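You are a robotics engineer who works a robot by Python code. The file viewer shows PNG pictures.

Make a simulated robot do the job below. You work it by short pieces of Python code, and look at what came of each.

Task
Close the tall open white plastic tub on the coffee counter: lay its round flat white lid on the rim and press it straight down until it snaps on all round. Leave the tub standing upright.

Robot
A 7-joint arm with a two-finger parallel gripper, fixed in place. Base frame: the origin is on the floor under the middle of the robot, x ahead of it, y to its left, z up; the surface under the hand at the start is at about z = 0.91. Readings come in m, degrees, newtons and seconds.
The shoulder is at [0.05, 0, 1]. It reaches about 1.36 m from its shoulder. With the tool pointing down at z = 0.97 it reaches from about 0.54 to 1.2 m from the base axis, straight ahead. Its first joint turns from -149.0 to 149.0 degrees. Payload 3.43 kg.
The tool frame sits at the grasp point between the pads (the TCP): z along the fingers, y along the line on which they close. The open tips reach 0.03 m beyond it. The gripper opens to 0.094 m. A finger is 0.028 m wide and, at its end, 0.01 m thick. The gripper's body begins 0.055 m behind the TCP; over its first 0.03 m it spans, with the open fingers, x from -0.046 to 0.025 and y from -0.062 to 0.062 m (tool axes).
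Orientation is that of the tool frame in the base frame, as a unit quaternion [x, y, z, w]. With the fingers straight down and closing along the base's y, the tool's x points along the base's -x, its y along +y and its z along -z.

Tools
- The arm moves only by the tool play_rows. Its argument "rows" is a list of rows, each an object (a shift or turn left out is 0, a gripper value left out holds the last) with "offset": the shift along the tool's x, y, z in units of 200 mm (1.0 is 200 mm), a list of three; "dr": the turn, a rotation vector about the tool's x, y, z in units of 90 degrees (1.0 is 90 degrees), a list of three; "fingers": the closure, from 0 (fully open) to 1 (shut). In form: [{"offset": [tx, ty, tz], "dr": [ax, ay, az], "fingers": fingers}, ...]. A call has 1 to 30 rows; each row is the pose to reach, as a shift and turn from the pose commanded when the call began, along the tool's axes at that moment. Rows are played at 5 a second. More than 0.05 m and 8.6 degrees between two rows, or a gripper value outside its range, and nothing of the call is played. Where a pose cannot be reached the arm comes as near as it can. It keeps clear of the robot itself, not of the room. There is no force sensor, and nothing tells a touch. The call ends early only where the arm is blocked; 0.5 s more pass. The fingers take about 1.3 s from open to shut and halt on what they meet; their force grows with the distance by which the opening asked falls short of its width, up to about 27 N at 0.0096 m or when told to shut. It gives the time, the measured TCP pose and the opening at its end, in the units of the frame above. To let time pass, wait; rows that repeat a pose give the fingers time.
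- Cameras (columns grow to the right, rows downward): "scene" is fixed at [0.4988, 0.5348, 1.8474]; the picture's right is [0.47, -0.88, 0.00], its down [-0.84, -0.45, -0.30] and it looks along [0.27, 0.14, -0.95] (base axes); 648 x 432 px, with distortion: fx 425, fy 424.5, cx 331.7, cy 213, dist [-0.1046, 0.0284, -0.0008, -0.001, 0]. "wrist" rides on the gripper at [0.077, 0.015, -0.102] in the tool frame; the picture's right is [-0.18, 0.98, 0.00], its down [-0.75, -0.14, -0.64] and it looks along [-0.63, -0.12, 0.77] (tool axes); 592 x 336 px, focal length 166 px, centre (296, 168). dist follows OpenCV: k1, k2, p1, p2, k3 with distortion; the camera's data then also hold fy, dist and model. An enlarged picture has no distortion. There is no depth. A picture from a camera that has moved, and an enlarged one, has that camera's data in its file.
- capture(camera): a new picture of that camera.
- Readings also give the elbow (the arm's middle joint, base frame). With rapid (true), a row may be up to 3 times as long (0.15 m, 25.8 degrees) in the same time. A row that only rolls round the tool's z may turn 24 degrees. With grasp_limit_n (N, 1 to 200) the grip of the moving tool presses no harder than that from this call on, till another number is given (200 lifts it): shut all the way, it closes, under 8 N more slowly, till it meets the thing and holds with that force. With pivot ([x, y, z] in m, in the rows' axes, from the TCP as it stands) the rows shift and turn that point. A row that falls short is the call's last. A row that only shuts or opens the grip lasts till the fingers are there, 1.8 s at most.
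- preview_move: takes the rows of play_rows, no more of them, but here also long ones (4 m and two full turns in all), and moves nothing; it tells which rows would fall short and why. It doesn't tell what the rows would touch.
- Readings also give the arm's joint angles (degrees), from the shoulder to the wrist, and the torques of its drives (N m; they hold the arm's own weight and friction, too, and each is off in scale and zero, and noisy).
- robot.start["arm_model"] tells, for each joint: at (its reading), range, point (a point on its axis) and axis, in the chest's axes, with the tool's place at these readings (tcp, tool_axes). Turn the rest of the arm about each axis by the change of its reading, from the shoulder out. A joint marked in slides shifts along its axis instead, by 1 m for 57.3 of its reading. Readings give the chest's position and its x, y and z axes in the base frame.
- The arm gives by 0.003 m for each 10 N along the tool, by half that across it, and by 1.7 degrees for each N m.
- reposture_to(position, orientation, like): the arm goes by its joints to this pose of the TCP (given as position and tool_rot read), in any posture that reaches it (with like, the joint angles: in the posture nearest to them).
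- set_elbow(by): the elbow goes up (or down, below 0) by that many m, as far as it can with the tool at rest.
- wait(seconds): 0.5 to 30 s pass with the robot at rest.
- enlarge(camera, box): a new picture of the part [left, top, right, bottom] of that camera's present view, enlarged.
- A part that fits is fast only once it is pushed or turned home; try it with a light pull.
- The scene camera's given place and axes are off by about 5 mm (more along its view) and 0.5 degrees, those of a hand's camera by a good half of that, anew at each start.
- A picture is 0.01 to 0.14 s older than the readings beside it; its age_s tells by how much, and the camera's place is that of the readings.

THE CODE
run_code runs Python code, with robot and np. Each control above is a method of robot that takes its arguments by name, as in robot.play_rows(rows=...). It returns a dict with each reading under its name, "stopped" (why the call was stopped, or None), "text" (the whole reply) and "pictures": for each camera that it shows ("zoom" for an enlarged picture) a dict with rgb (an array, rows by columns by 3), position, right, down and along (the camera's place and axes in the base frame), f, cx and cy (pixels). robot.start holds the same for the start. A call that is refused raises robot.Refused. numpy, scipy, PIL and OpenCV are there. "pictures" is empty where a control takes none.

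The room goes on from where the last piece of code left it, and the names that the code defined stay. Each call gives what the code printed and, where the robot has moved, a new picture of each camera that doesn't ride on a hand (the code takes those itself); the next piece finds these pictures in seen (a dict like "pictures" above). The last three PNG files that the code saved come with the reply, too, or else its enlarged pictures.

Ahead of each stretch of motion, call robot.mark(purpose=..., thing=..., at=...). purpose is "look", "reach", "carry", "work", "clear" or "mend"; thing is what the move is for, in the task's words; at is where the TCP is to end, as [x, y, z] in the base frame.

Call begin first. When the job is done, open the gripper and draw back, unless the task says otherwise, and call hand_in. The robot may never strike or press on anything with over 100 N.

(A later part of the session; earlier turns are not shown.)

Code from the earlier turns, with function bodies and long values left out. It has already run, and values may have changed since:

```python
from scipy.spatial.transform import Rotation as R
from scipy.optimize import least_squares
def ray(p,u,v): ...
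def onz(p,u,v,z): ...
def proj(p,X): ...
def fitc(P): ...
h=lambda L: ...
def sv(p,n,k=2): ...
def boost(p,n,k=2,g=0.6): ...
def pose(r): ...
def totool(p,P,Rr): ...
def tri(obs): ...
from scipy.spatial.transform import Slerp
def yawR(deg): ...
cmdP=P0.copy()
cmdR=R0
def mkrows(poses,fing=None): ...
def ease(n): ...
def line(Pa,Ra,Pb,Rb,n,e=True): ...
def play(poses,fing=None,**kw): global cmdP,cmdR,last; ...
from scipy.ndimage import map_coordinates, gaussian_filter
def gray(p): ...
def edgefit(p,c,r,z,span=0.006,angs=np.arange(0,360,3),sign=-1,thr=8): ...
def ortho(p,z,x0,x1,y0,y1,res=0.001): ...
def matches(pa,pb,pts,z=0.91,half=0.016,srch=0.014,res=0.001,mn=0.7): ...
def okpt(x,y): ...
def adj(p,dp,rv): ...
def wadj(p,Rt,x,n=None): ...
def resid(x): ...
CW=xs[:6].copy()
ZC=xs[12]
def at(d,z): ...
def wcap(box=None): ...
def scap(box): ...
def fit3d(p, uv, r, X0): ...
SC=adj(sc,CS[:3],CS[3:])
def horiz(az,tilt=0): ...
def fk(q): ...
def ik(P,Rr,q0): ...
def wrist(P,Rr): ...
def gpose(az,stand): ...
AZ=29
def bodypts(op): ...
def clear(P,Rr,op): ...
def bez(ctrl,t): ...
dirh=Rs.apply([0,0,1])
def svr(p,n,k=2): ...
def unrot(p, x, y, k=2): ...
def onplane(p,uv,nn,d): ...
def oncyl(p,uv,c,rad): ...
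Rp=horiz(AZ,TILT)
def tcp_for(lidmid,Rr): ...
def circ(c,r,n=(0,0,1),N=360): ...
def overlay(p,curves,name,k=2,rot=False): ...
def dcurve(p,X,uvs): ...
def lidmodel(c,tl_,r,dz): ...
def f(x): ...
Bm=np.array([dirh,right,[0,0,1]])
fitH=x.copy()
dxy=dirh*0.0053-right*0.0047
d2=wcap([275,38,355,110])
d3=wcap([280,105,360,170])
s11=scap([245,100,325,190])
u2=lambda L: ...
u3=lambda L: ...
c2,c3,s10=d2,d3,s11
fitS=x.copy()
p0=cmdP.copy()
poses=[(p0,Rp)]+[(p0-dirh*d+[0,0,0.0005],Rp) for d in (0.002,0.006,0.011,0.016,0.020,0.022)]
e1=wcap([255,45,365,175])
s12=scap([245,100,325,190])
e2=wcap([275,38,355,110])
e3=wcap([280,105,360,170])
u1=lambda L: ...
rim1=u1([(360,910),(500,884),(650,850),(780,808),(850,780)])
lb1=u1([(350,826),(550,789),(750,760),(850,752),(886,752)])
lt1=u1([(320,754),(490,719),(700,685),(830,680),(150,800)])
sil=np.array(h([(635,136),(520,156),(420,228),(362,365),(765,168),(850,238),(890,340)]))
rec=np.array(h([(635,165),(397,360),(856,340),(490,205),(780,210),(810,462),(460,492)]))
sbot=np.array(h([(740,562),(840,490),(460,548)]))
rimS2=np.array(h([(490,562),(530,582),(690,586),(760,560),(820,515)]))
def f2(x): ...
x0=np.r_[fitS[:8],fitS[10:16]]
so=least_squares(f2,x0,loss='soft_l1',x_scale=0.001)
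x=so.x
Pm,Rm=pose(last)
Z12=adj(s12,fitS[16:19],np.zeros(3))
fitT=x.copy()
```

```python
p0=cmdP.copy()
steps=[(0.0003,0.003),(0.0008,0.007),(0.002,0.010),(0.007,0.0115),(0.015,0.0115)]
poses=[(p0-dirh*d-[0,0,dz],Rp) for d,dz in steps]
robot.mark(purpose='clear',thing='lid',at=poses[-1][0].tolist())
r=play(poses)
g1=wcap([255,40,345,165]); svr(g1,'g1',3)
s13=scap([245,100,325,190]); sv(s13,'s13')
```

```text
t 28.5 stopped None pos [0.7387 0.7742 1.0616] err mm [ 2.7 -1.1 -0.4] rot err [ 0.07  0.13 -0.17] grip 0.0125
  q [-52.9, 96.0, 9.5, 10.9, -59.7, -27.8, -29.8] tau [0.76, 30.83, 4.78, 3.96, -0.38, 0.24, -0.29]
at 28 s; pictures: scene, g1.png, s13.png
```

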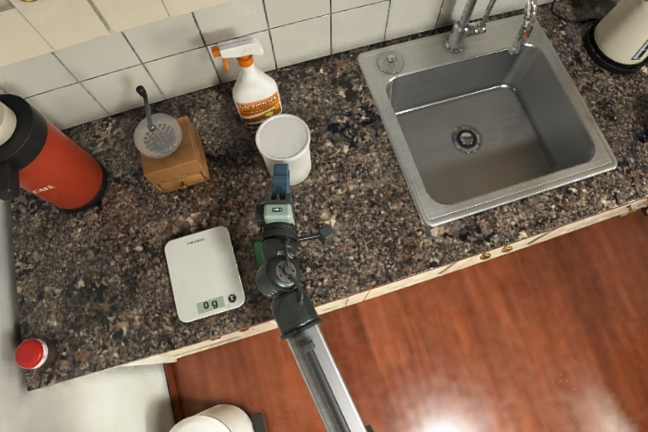

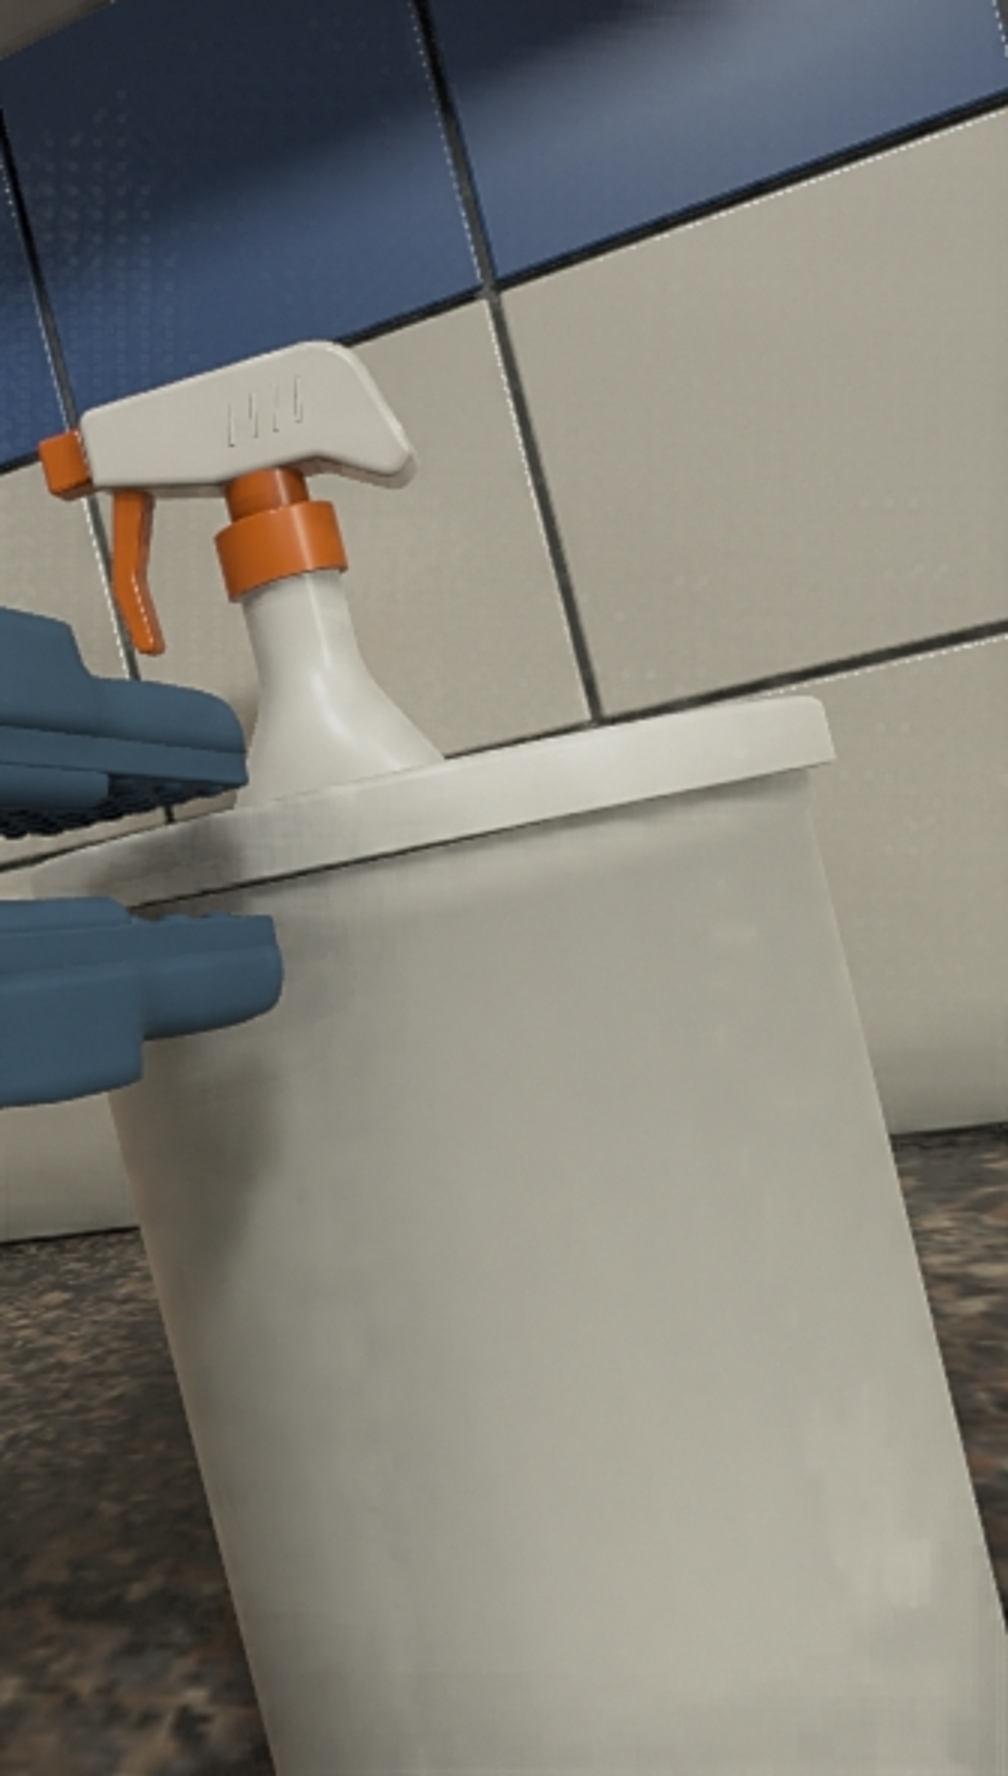

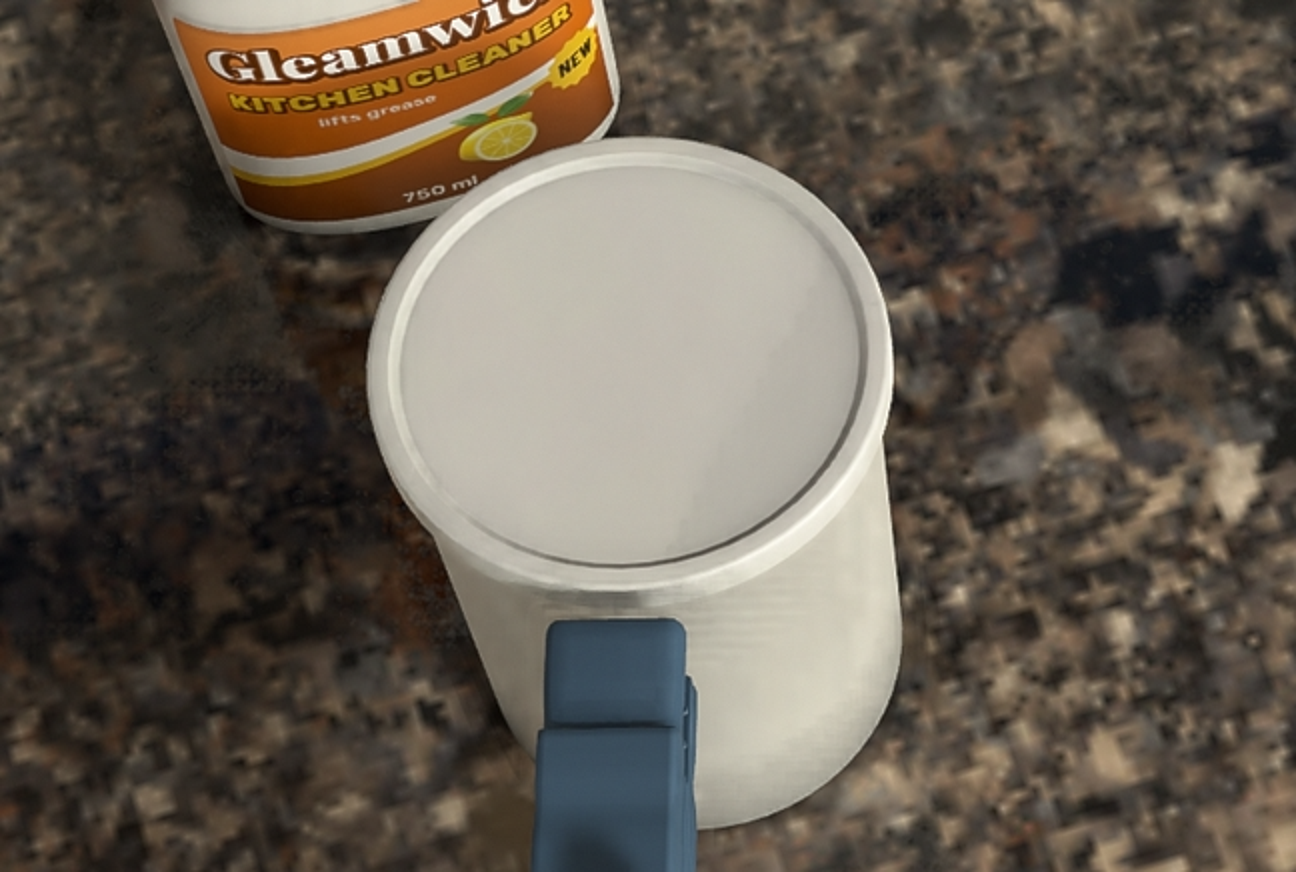

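```python
g2=wcap([275,38,345,105]); svr(g2,'g2',3)
u1=lambda L:np.array([unrot(g1,x,y,3) for x,y in L])
lb1=u1([(140,907),(300,874),(500,829),(700,786),(834,760)]); lt1=u1([(60,855),(240,805),(440,760),(600,728),(780,698)])
sil=np.array(h([(635,136),(520,157),(420,233),(367,375),(765,168),(850,240),(893,355)]))
rec=np.array(h([(635,166),(401,370),(860,350),(490,209),(780,211),(810,480),(470,510),(630,563)]))
sbot=np.array(h([(740,587),(840,512),(460,561),(620,612)]))
def f3(x):
    c=x[:3]; tl_=x[3:5]; rl=0.0571; dw=x[5:11]; ds=fitS[16:19]
    A=adj(g1,dw[:3],dw[3:]); S=adj(s13,ds,np.zeros(3))
    Lb=lidmodel(c,tl_,rl,-0.00435); Lu=lidmodel(c,tl_,rl-0.0008,0.00435)
    return np.concatenate([dcurve(A,Lb,lb1),dcurve(A,Lu,lt1)/1.5,dcurve(S,lidmodel(c,tl_,rl-0.0002,0.0036),sil),dcurve(S,lidmodel(c,tl_,0.0497,0.0021),rec)/1.5,dcurve(S,Lb,sbot)/2.5,(dw[:3]-fitT[8:11])/0.001,(dw[3:]-fitT[11:14])/0.002])
x0=np.r_[fitT[5:8]+[0,0,0.0005],0.01,0.01,fitT[8:14]]
so=least_squares(f3,x0,loss='soft_l1',x_scale=0.001); x=so.x
print(np.round(so.fun,1)); print('lid',x[:3],np.degrees(x[3:5]),'lid-tub',Bm@(x[:3]-fitT[5:8])*1e3,x[5:])
fitL=x.copy()
```

```text
[-0.5 -0.3  0.4 -0.4 -0.5  0.1 -0.3 -0.1  0.1  0.1 -0.2  1.6  0.3 -0.1 -1.9 -2.   1.3  0.4  0.1  0.8  1.3 -0.1  0.1 -0.9 -0.2  0.5  0.1  0.4  0.6
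 -0.6  1.1  0.2  0.4  0.   0.4]
lid [0.8256 0.8227 1.053 ] [2.9968 1.9378] lid-tub [ 1.0733 -0.0989  0.9355] [-0.0008  0.0006 -0.0015  0.0017  0.0041  0.0002]
at 28 s; pictures: g2.png
```

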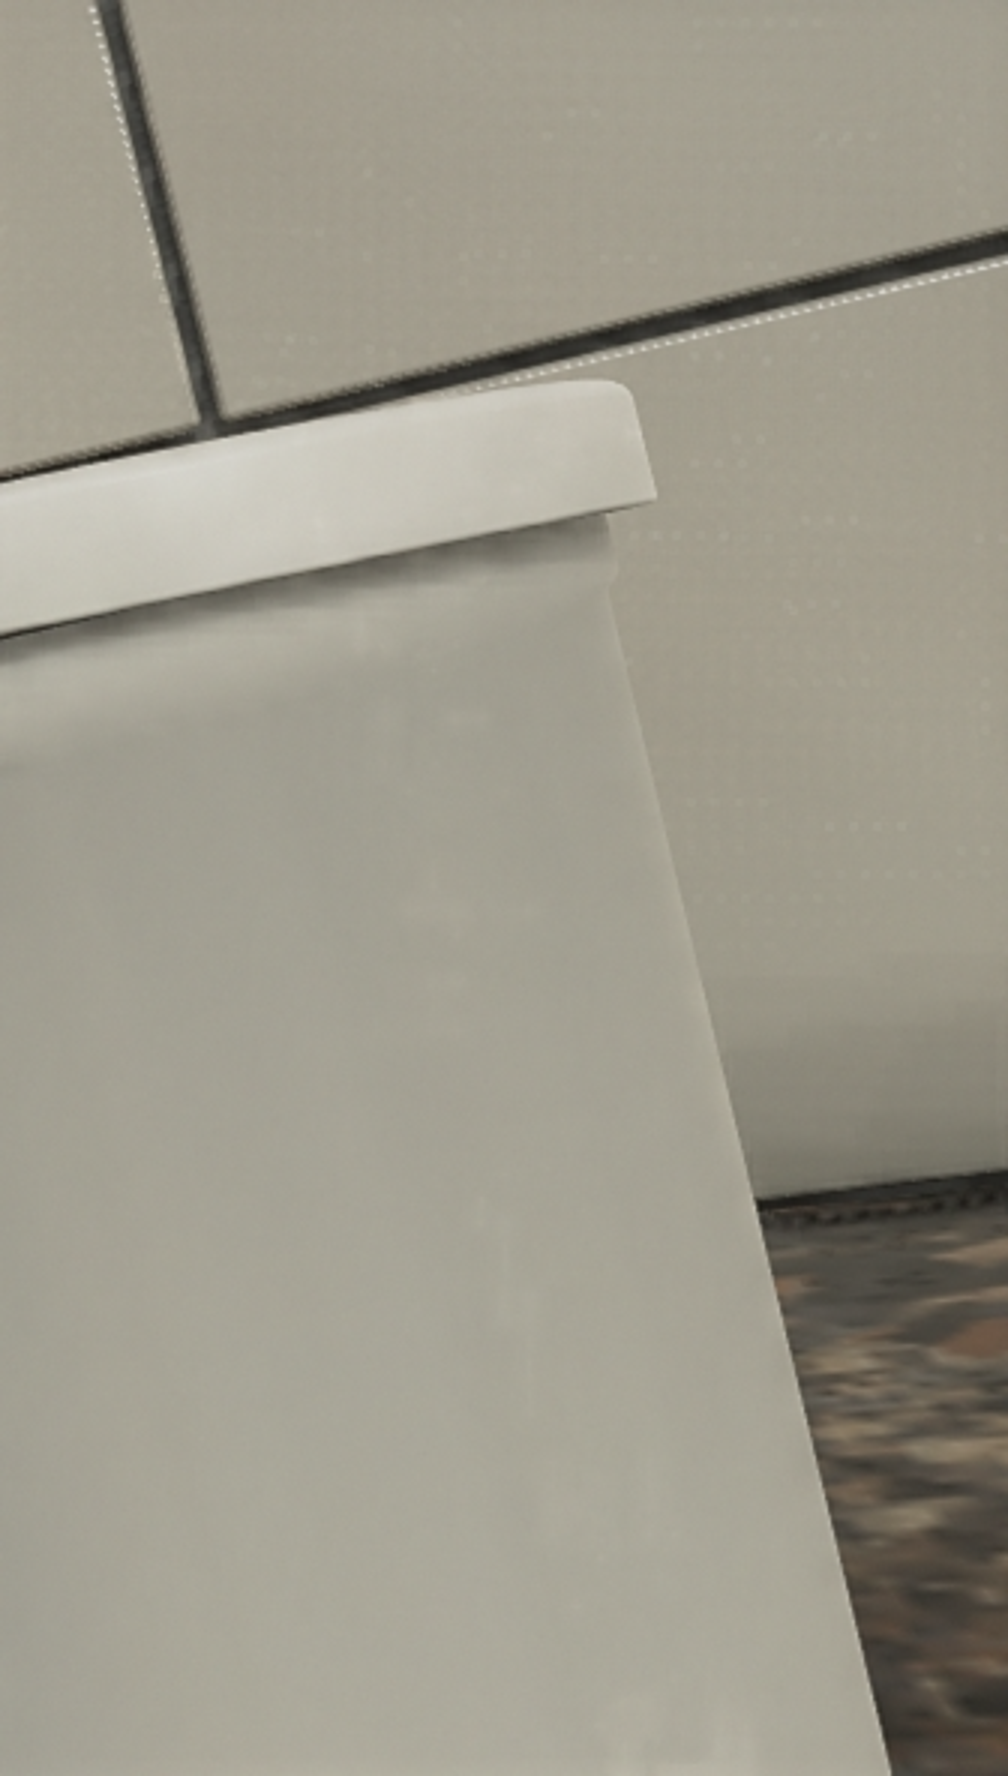

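```python
tub2=np.array([0.8252,0.8218,1.0535])
Rd=yawR(AZ+90); print(Rd.as_matrix())
Pabove=np.array([tub2[0],tub2[1],1.098])
def clear2(P,Rr,op):
    B=bodypts(op); ext=[[x_,s_*(op/2+0.014),z_] for x_ in (-0.014,0,0.014) for s_ in (-1,1) for z_ in (0.01,-0.01,-0.03)]+[[x_,s_*0.064,-0.055] for x_ in (-0.02,0,0.02) for s_ in (-1,1)]
    X=P+Rr.apply(np.vstack([B,ext]))
    dr=np.linalg.norm(X[:,:2]-tub2[:2],axis=1)-0.0573; dv=X[:,2]-1.062
    dl=np.where((dr>0)&(dv>0),np.hypot(dr,dv),np.maximum(dr,dv))
    db=np.linalg.norm(X[:,:2]-[0.907,0.943],axis=1)-0.05
    return dl.min(),db[X[:,2]<1.21].min(),X[:,2].max()
N=14
ctrl=[cmdP,cmdP-dirh*0.004+[0,0,0.05],Pabove-dirh*0.04+[0,0,0.025],Pabove+[0,0,0.022],Pabove]
sl=Slerp([0,1],R.concatenate([cmdR,Rd]))
path=[(bez(ctrl,t),sl(min(t,1))) for t in ease(N)]
qq=np.array(last['joint angles']); prev=(cmdP,cmdR)
for P,Rr in path:
    qq=ik(P,Rr,qq); print(np.round(P,3),np.round(clear2(P,Rr,0.0125),3),np.round(qq,0),round(np.degrees((Rr*prev[1].inv()).magnitude()),1)); prev=(P,Rr)
print(robot.preview_move(rows=mkrows(path+[(Pabove-[0,0,0.035],Rd)]))['text'])
```

```text
[[ 0.4848 -0.8746  0.    ]
 [-0.8746 -0.4848  0.    ]
 [-0.      0.     -1.    ]]
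[0.736 0.775 1.07 ] [0.016 0.154 1.169] [-53.  97.  10.  11. -52. -30. -37.] 3.5
[0.738 0.776 1.08 ] [0.015 0.152 1.193] [-53.  99.  10.  11. -43. -34. -45.] 4.6
[0.742 0.778 1.089] [0.015 0.146 1.219] [-52. 101.  10.  12. -35. -40. -52.] 5.5
[0.75  0.782 1.098] [0.013 0.138 1.244] [-52. 102.  11.  12. -29. -46. -58.] 6.2
[0.759 0.787 1.105] [0.013 0.128 1.268] [-51. 104.  12.  13. -23. -53. -62.] 6.8
[0.771 0.793 1.111] [0.017 0.116 1.289] [-51. 105.  12.  14. -19. -60. -66.] 7.1
[0.783 0.8   1.114] [0.019 0.105 1.31 ] [-50. 105.  13.  15. -15. -67. -68.] 7.3
[0.795 0.806 1.115] [0.019 0.091 1.332] [-49. 106.  14.  16. -12. -74. -70.] 7.3
[0.806 0.811 1.115] [0.019 0.069 1.347] [-49. 106.  15.  17.  -9. -81. -71.] 7.1
[0.814 0.816 1.113] [0.017 0.051 1.357] [-48. 106.  16.  18.  -6. -87. -72.] 6.8
[0.82  0.819 1.11 ] [0.015 0.037 1.362] [-48. 106.  17.  19.  -4. -93. -72.] 6.2
[0.823 0.821 1.106] [0.012 0.027 1.363] [-47. 105.  17.  20.  -3. -98. -72.] 5.5
[0.825 0.822 1.102] [0.009 0.02  1.361] [ -47.  105.   18.   20.   -1. -102.  -72.] 4.6
[0.825 0.822 1.098] [0.006 0.016 1.358] [ -47.  105.   18.   20.    0. -105.  -72.] 3.5
every row is in reach
at 28 s; pictures: scene
```

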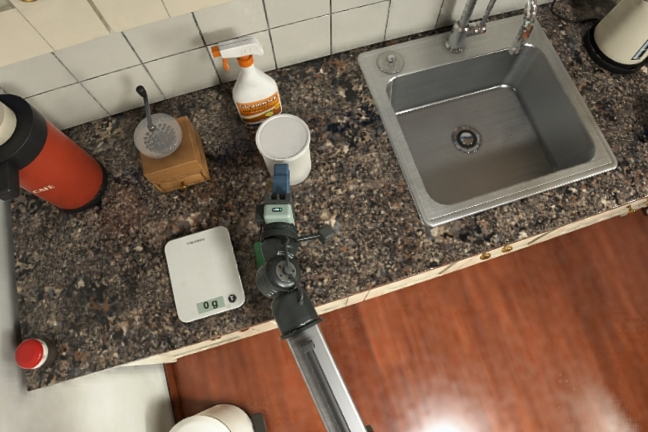

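```python
rad=np.array([tub2[0]-0.05,tub2[1],0]); rad/=np.linalg.norm(rad); tang=np.cross([0,0,1],rad)
for e in (0.0,0.003,0.006,0.01,0.015,0.02):
    P=np.array([tub2[0],tub2[1],1.085])+rad*e
    print(e,round(np.linalg.norm(wrist(P,Rd)-[0.05,0,1]),4),robot.preview_move(rows=mkrows(path+[(P,Rd)]))['text'])
```

```text
0.0 1.1651 every row is in reach
0.003 1.168 every row is in reach
0.006 1.1709 every row is in reach
0.01 1.1748 would fall short: row 15 (row 15: joint 3, 4 at its end (1 is at the shoulder); short by 0.005 m and 0.0 degrees; no clear posture reaches the last pose from here)
0.015 1.1797 would fall short: row 15 (row 15: joint 3, 4 at its end (1 is at the shoulder); short by 0.011 m and 0.0 degrees; no clear posture reaches the last pose from here)
0.02 1.1845 would fall short: row 15 (row 15: joint 3, 4 at its end (1 is at the shoulder); short by 0.018 m and 0.0 degrees; no clear posture reaches the last pose from here)
at 28 s; pictures: scene
```

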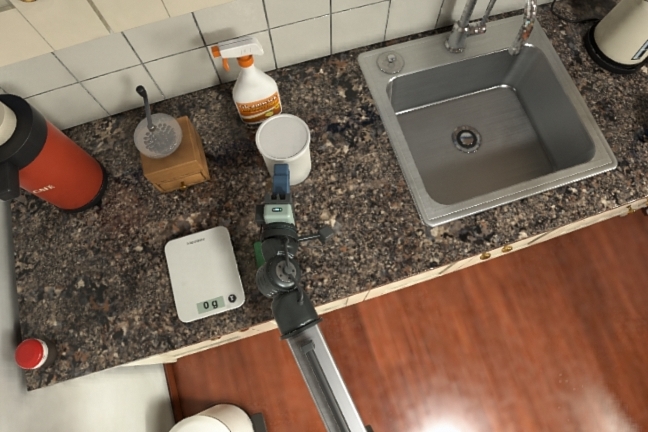

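```python
Pabove=np.array([tub2[0],tub2[1],1.096])-rad*0.005
ctrl=[cmdP,cmdP-dirh*0.004+[0,0,0.052],Pabove-dirh*0.04+[0,0,0.028],Pabove+[0,0,0.024],Pabove]
path=[(bez(ctrl,t),sl(min(t,1))) for t in ease(N)]
print(np.round([clear2(P,Rr,0.0125)[0] for P,Rr in path],3))
pv=robot.preview_move(rows=mkrows(path))['text']; assert 'every row' in pv
robot.mark(purpose='reach',thing='lid',at=Pabove.tolist())
r=play(path,[0.862]*3+[1.0]*(N-3))
h1=wcap([190,0,430,190]); sv(h1,'h1')
s14=scap([245,100,325,190]); sv(s14,'s14')
```

```text
[0.016 0.016 0.016 0.014 0.015 0.018 0.02  0.02  0.019 0.017 0.014 0.01  0.007 0.004]
t 31.7 stopped None pos [0.8224 0.8189 1.0947] err mm [ 0.6  0.7 -1.3] rot err [ 0.   -0.   -0.08] grip 0.0
  q [-46.6, 104.7, 18.7, 19.4, 0.0, -104.7, -72.4] tau [0.57, 37.42, 9.71, 7.93, -0.06, -0.24, -0.15]
at 32 s; pictures: scene, h1.png, s14.png
```

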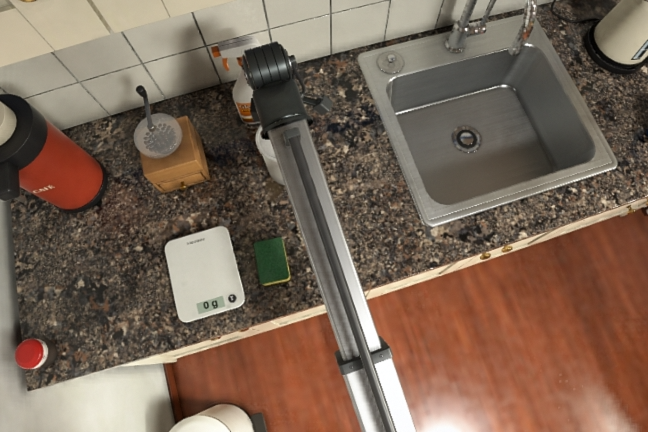

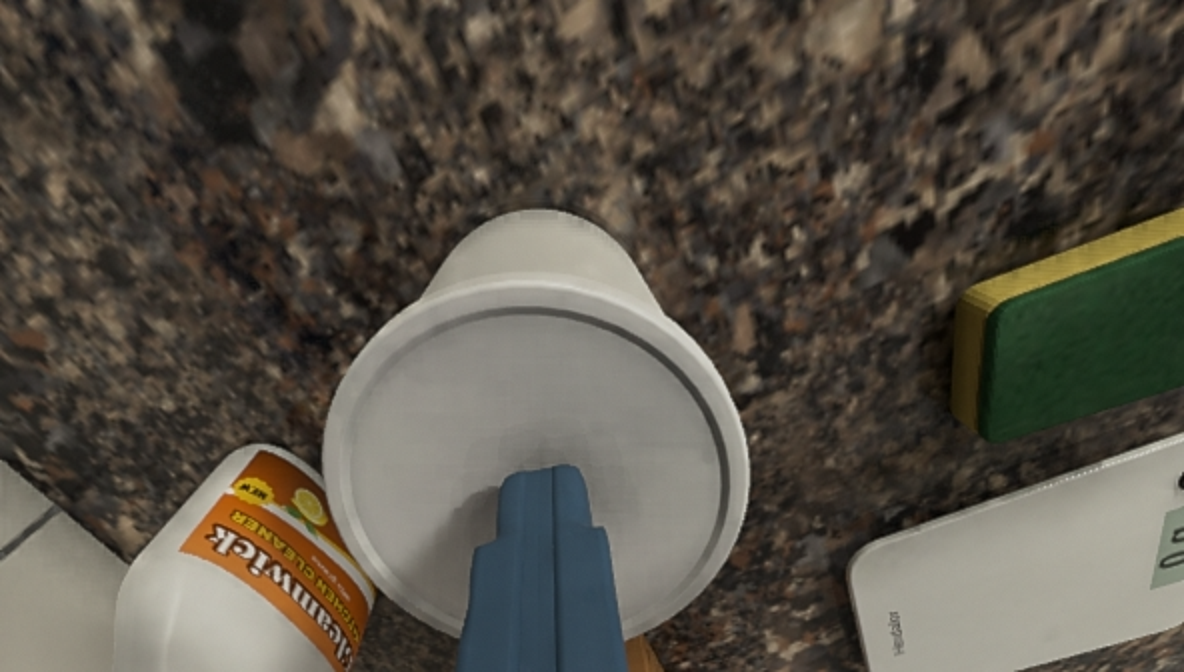

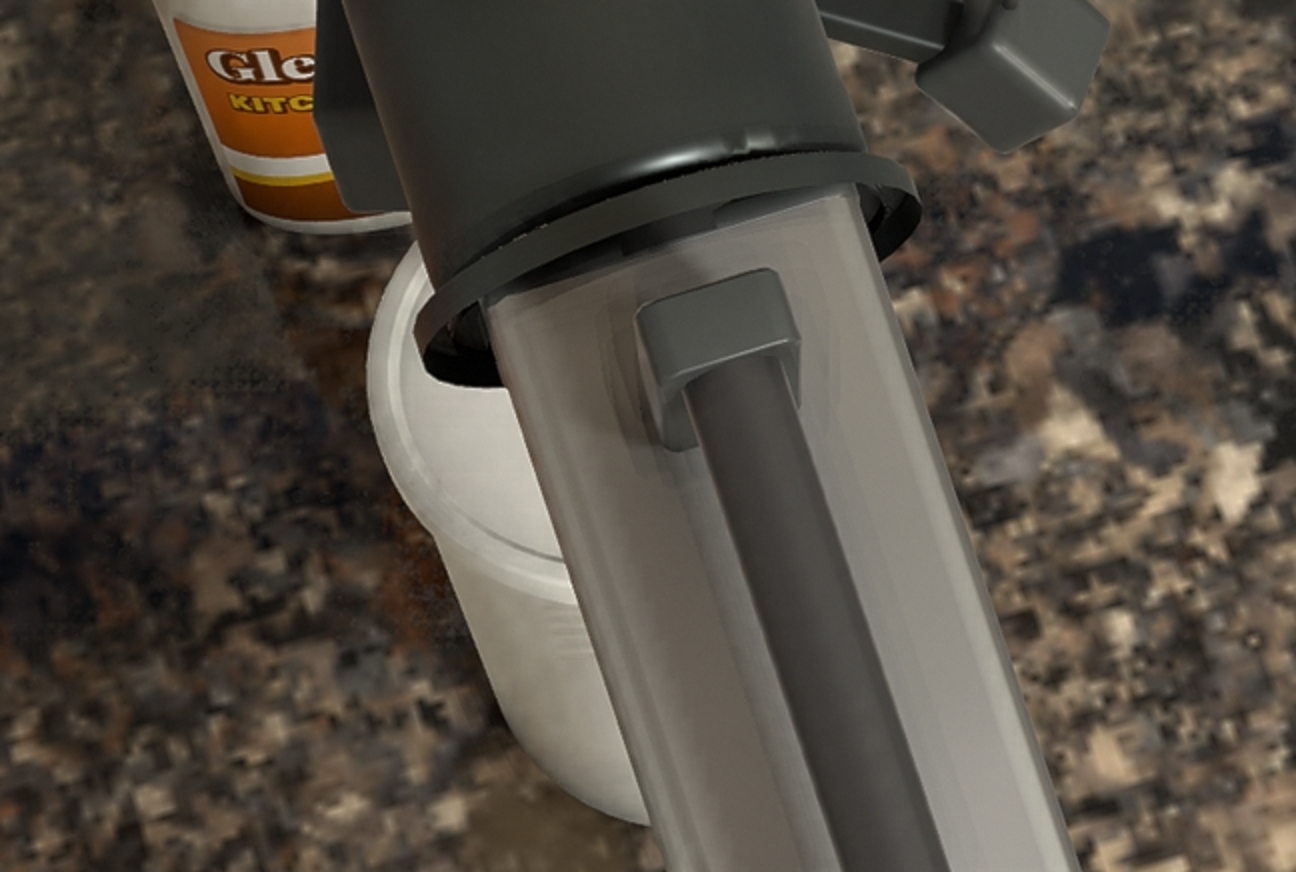

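```python
def lidfit_w(p,c0,t0):
    g=gaussian_filter(gray(p),0.7); H,W=g.shape; c=np.array(c0,float); t=np.array(t0,float)
    for span in (0.005,0.002):
        n=np.array([t[0],t[1],1.]); n/=np.linalg.norm(n); uvs=[]
        ring=circ(c+n*0.0036,1.0,n,120)-(c+n*0.0036); tocam=p['position']-c; tocam[2]=0; tocam/=np.linalg.norm(tocam)
        for d in ring:
            ca=d@tocam
            if ca>0.45 or ca<-0.78: continue
            rs=np.linspace(0.0569-span,0.0569+span,81); uv=proj(p,c+n*0.0036+rs[:,None]*d)
            if uv.min()<1 or uv[:,0].max()>W-2 or uv[:,1].max()>H-2: continue
            v=map_coordinates(g,[uv[:,1],uv[:,0]],order=1); dd=-gaussian_filter(v,1.5,order=1); i=dd.argmax()
            if 2<i<78 and v[max(i-25,0)]-v[min(i+25,80)]>25: uvs.append(uv[i])
        uvs=np.array(uvs)
        uv2=[]
        for d in ring:
            if d@tocam<0.1: continue
            rs=np.linspace(0.0497-span*.7,0.0497+span*.7,81); uv=proj(p,c+n*0.0021+rs[:,None]*d)
            v=map_coordinates(g,[uv[:,1],uv[:,0]],order=1); dd=-gaussian_filter(v,1.5,order=1); i=dd.argmax()
            if 2<i<78 and v[max(i-15,0)]-v[min(i+15,80)]>10: uv2.append(uv[i])
        uv2=np.array(uv2)
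        fn=lambda x:np.r_[dcurve(p,lidmodel(x[:3],x[3:],0.0569,0.0036),uvs),dcurve(p,lidmodel(x[:3],x[3:],0.0497,0.0021),uv2)]
        s_=least_squares(fn,np.r_[c,t],loss='soft_l1',f_scale=0.3,x_scale=[.001]*3+[.01]*2); c,t=s_.x[:3],s_.x[3:]
    print('lid mid',c,'tilt fwd/right deg',np.round(np.degrees(Bm[:2,:2]@t),2),'n',len(uvs),len(uv2),'res',round(np.median(abs(s_.fun)),2))
    return c,t
cA,tA=lidfit_w(h1,[0.826,0.822,1.055],fitL[3:5])
hov=last
Pp=Pabove.copy(); Pp[2]=1.078
robot.mark(purpose='work',thing='lid',at=Pp.tolist())
r=play([(np.r_[Pp[:2],z],Rd) for z in (1.091,1.087,1.084,1.081,1.078)],1.0)
h2=wcap([190,0,430,190]); sv(h2,'h2')
s15=scap([245,100,325,190]); sv(s15,'s15')
cB,tB=lidfit_w(h2,cA-[0,0,0.002],tA/2)
```

```text
lid mid [0.8274 0.8239 1.0542] tilt fwd/right deg [ 3.43 -0.35] n 52 38 res 0.14
t 32.8 stopped None pos [0.823  0.8177 1.0853] err mm [ 1.2 -0.5  7.3] rot err [ 0.1  -0.06 -0.08] grip 0.0
  q [-46.6, 104.2, 18.6, 19.3, -0.1, -104.0, -72.4] tau [0.33, 21.58, 6.46, 4.28, 0.17, -0.12, -0.18]
lid mid [0.8262 0.822  1.0516] tilt fwd/right deg [-0.27 -0.15] n 49 47 res 0.19
at 33 s; pictures: scene, h2.png, s15.png
```

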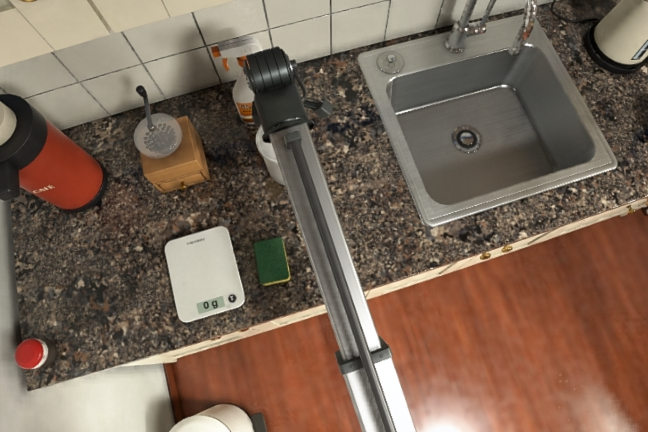

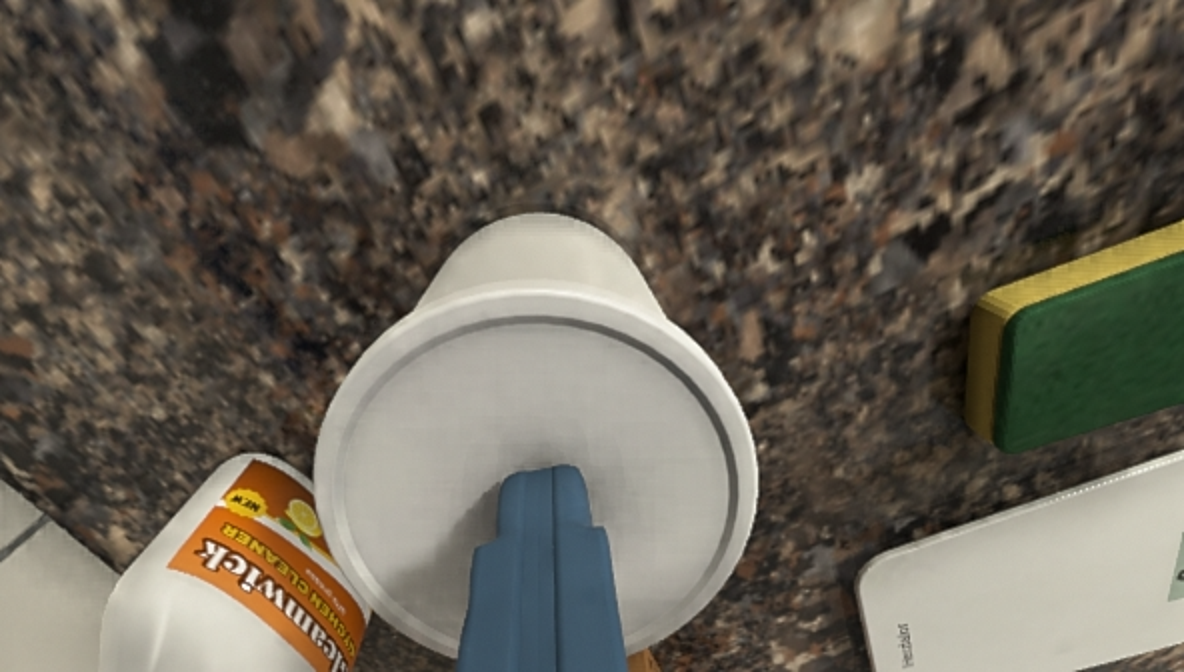

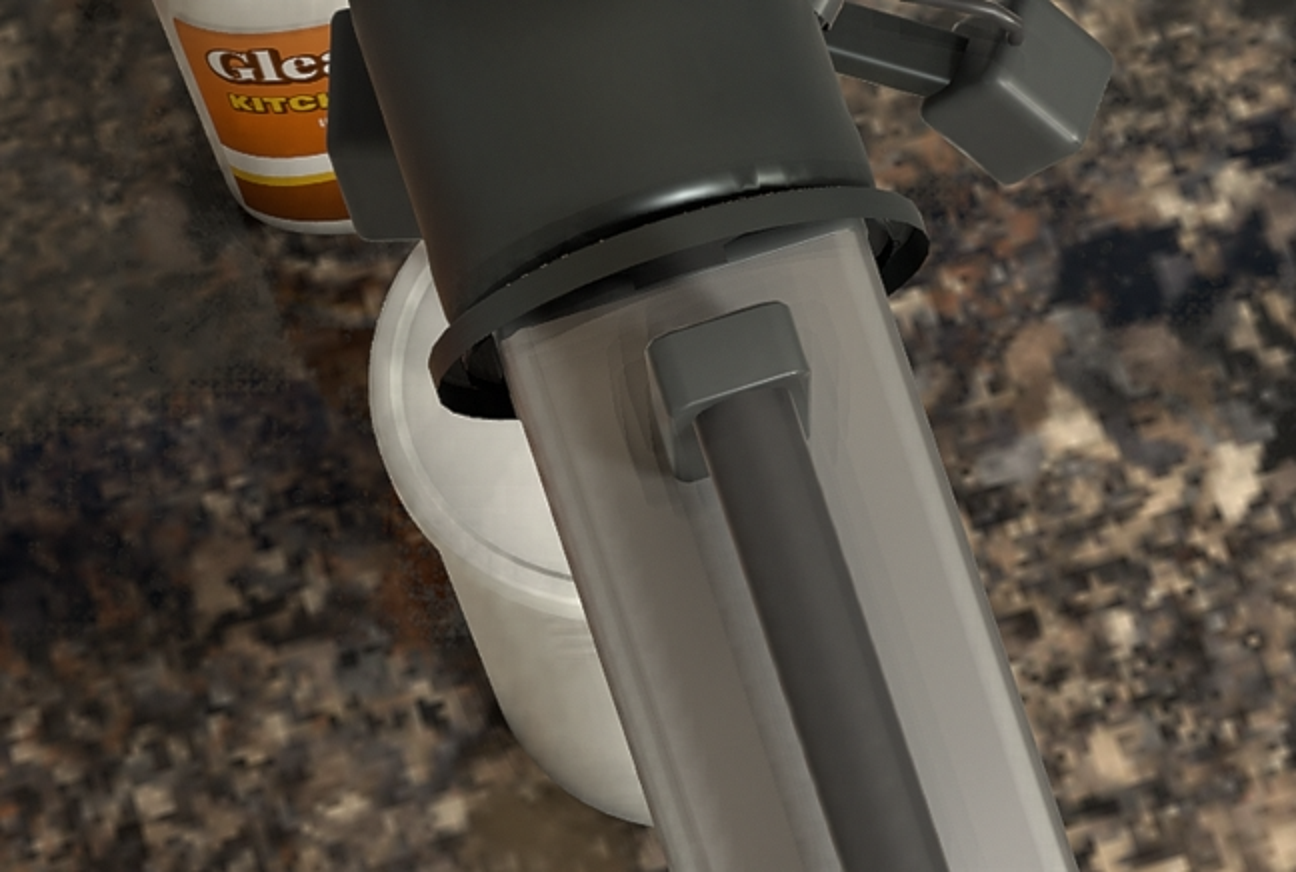

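```python
Pp[2]=1.067
robot.mark(purpose='work',thing='lid',at=[float(Pp[0]),float(Pp[1]),1.084])
r=play([(np.r_[Pp[:2],z],Rd) for z in (1.075,1.072,1.069,1.067)],1.0)
h3=wcap([190,0,430,190]); sv(h3,'h3')
s16=scap([245,100,325,190]); sv(s16,'s16')
cC,tC=lidfit_w(h3,cB,tB)
```

```text
t 33.8 stopped None pos [0.8227 0.8178 1.085 ] err mm [ 0.9 -0.4 18. ] rot err [ 0.18 -0.37  0.07] grip 0.0
  q [-46.7, 104.1, 18.6, 19.3, -0.2, -103.8, -72.4] tau [-1.88, -3.55, 0.84, -1.06, 0.59, -0.07, -0.21]
lid mid [0.8267 0.8227 1.0516] tilt fwd/right deg [-0.39 -0.02] n 49 46 res 0.22
at 34 s; pictures: scene, h3.png, s16.png
```

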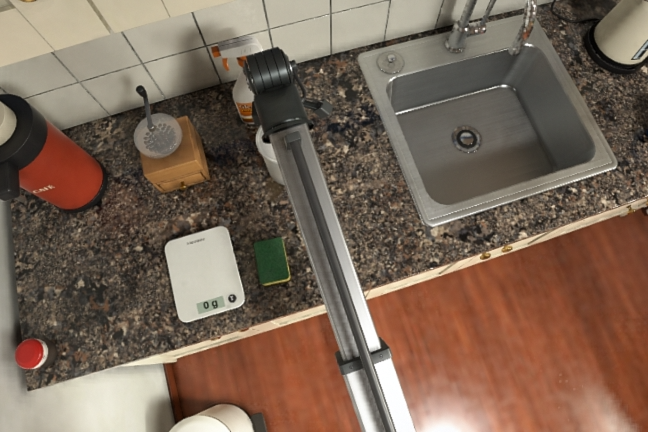

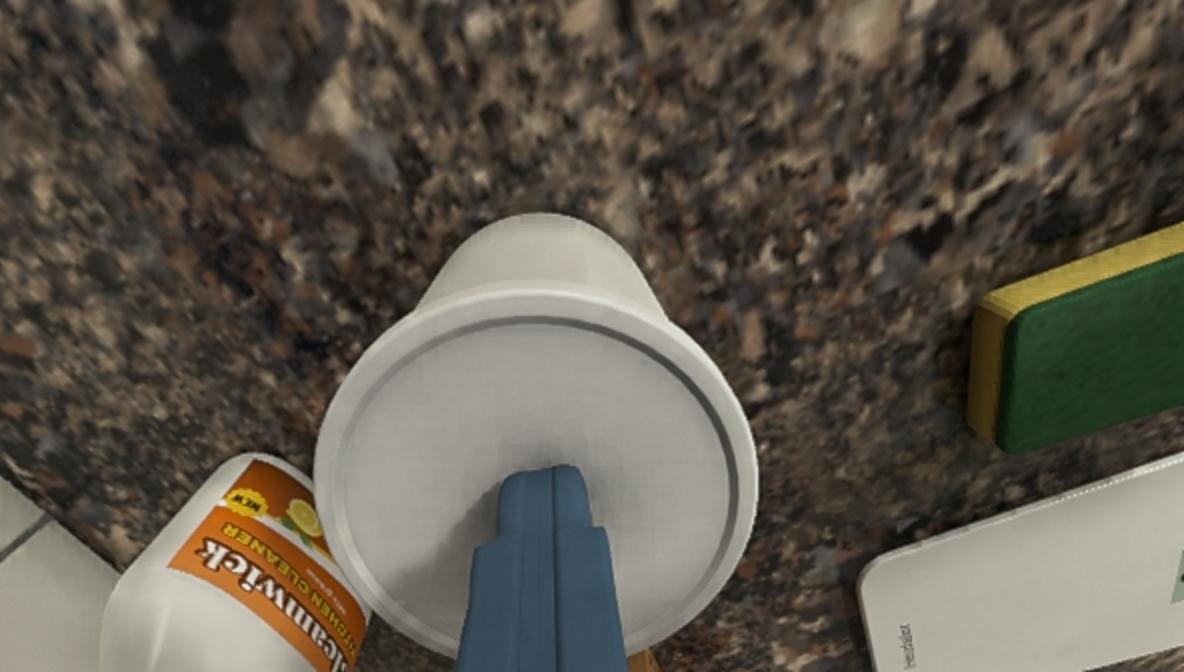

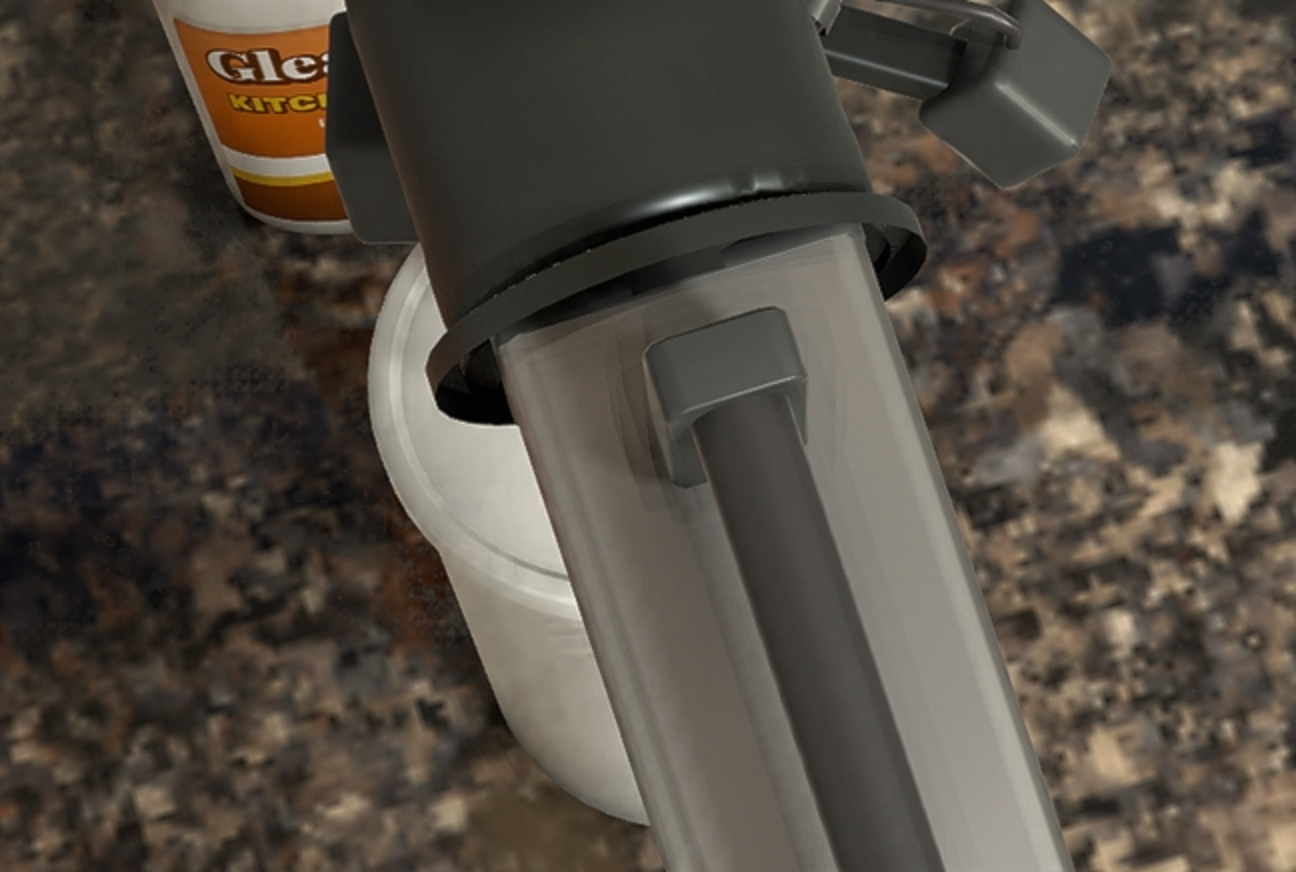

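```python
Pp[2]=1.0585
robot.mark(purpose='work',thing='lid',at=[float(Pp[0]),float(Pp[1]),1.084])
r=play([(np.r_[Pp[:2],z],Rd) for z in (1.064,1.061,1.0585)],1.0)
h4=wcap([190,0,430,190]); sv(h4,'h4')
s17=scap([245,100,325,190]); sv(s17,'s17')
cD,tD=lidfit_w(h4,cC,tC)
```

```text
t 35.1 stopped stopped in row 3: the arm was blocked; the commanded pose is now the measured one pos [0.8235 0.8194 1.0864] err mm [ 1.7  1.2 27.9] rot err [ 0.42 -0.65 -0.08] grip 0.0
  q [-46.7, 104.2, 18.6, 19.3, -0.2, -103.5, -72.3] tau [1.87, 28.41, 7.46, 4.9, -0.18, -0.08, -0.28]
lid mid [0.8258 0.8245 1.0503] tilt fwd/right deg [-0.36 -0.06] n 51 45 res 0.19
at 35 s; pictures: scene, h4.png, s17.png
```

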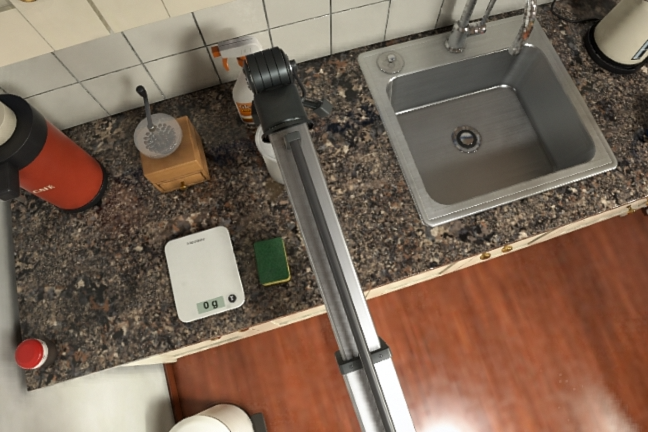

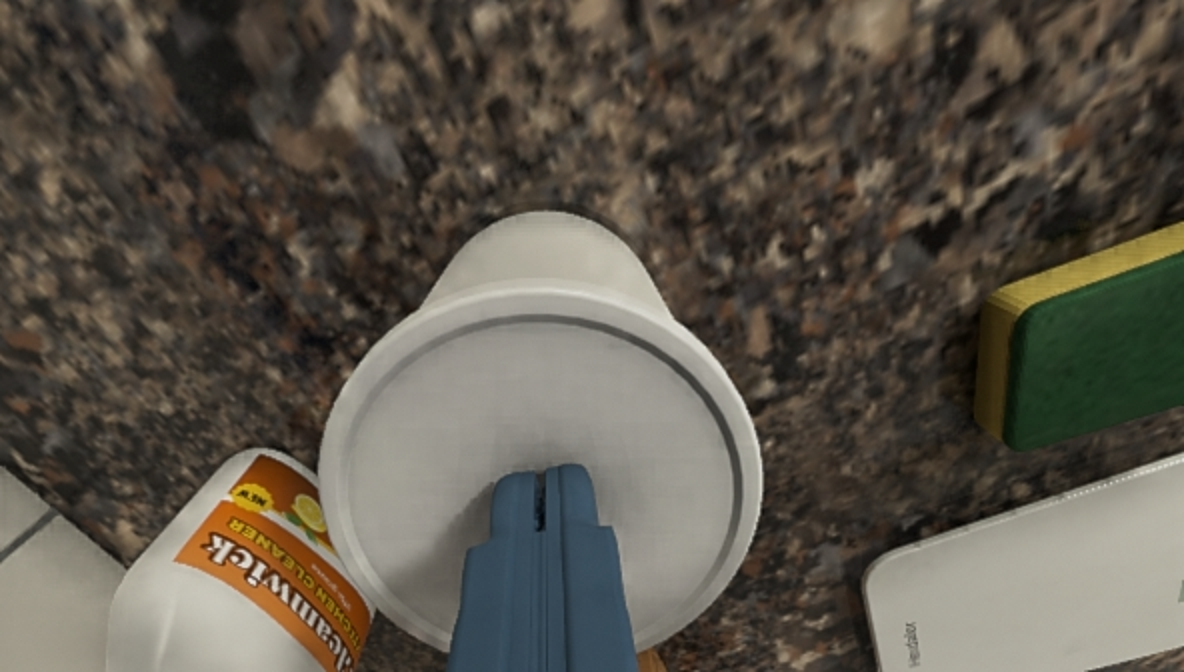

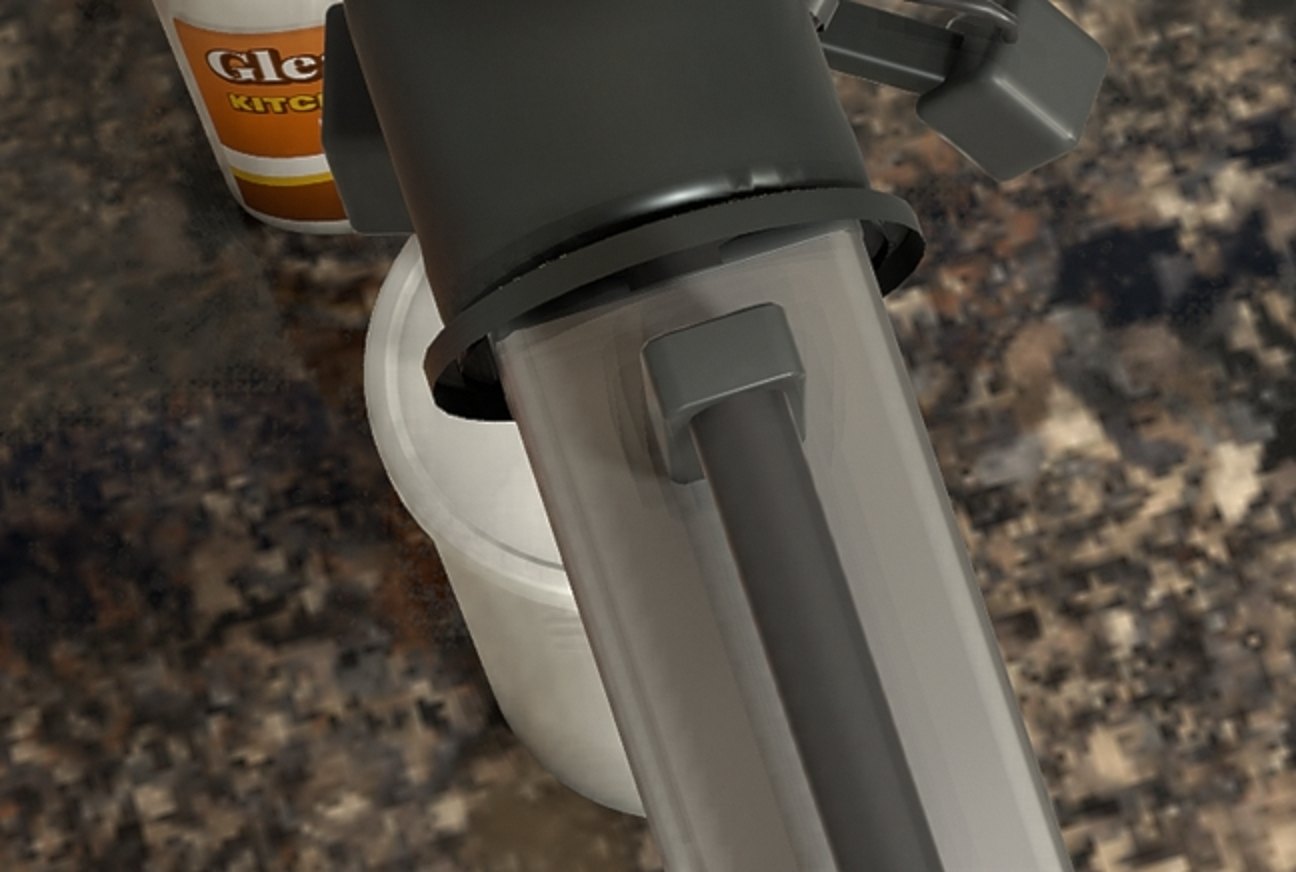

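```python
print(last['text'])
rr=robot.enlarge(camera='wrist',box=[190,0,430,190]); print({k:v for k,v in rr.items() if k!='pictures'})
h5=wadj(rr['pictures']['zoom'],pose(last)[1],CW); sv(h5,'h5')
cE,tE=lidfit_w(h5,cD,tD)
for nm,p in (('h1',h1),('h2',h2),('h3',h3),('h4',h4),('h5',h5)): print(nm,p['position'],p['age_s'])
# camera height over the counter in each view, from the counter's pattern
pts2=[(x_,y_) for x_ in np.arange(0.70,1.08,0.025) for y_ in np.arange(0.62,0.90,0.025) if np.hypot(x_-0.825,y_-0.822)>0.09 and y_<0.80]
for nm,p,c in (('h1',h1,cA),('h2',h2,cB),('h3',h3,cC),('h4',h4,cD),('h5',h5,cE)):
    M=matches(SC,p,pts2,z=ZC,half=0.02,mn=0.6)
    Xw=np.array([[m[2][0],m[2][1],ZC] for m in M]); U=np.array([m[1] for m in M])
    s_=least_squares(lambda x:np.r_[(proj(adj(p,x[:3],x[3:]),Xw)-U).ravel()/0.5,x[3:]/0.003],np.zeros(6),loss='soft_l1',x_scale=0.001)
    print(nm,len(M),s_.x,'lid corrected',p['position']+s_.x[:3]+R.from_rotvec(s_.x[3:]).apply(c-p['position']))
```

```text
t: 35.1
position: [0.8235, 0.8194, 1.0864]
tool_rot: [0.861, -0.508, 0.003, -0.006]
grip_width: 0.0
joint angles: [-46.7, 104.2, 18.6, 19.3, -0.2, -103.5, -72.3]
joint torques: [1.87, 28.41, 7.46, 4.9, -0.18, -0.08, -0.28]
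elbow: [0.7525, 0.7473, 1.2598]
joints allow a turn about the tool's z of: [240.0, -100.0]
chest position: [-0.001, -0.0003, 1.0011]
chest axes: [[1.0, 0.0, 0.0003], [0.0, 1.0, 0.0003], [-0.0003, -0.0003, 1.0]]
stopped in row 3: the arm was blocked; the commanded pose is now the measured one
{'stopped': None, 'text': '1.77 times; it has an f, cx and cy of its own', '1.77 times; it has an f, cx and cy of its own': ''}
lid mid [0.8258 0.8245 1.0504] tilt fwd/right deg [-0.29 -0.14] n 50 48 res 0.21
h1 [0.8517 0.7414 1.1954] 0.048
h2 [0.8507 0.7398 1.1855] 0.026
h3 [0.8507 0.7401 1.1852] 0.021
h4 [0.8501 0.7419 1.1838] 0.038
h5 [0.8501 0.7419 1.1838] 0.038
h1 12 [-0.0025 -0.0029 -0.001  -0.      0.0006 -0.0016] lid corrected [0.8249 0.821  1.0531]
h2 12 [-0.0021 -0.0009 -0.0019  0.0003  0.0006 -0.0019] lid corrected [0.8242 0.8211 1.0498]
h3 12 [-0.0028 -0.0017 -0.0019  0.0001  0.0007 -0.0015] lid corrected [0.824  0.8211 1.0497]
h4 10 [-0.0013 -0.0023  0.0001  0.      0.0009 -0.0012] lid corrected [0.8244 0.8222 1.0504]
h5 10 [-0.0013 -0.0023  0.0001  0.      0.0009 -0.0012] lid corrected [0.8244 0.8222 1.0505]
at 35 s; pictures: h5.png
```

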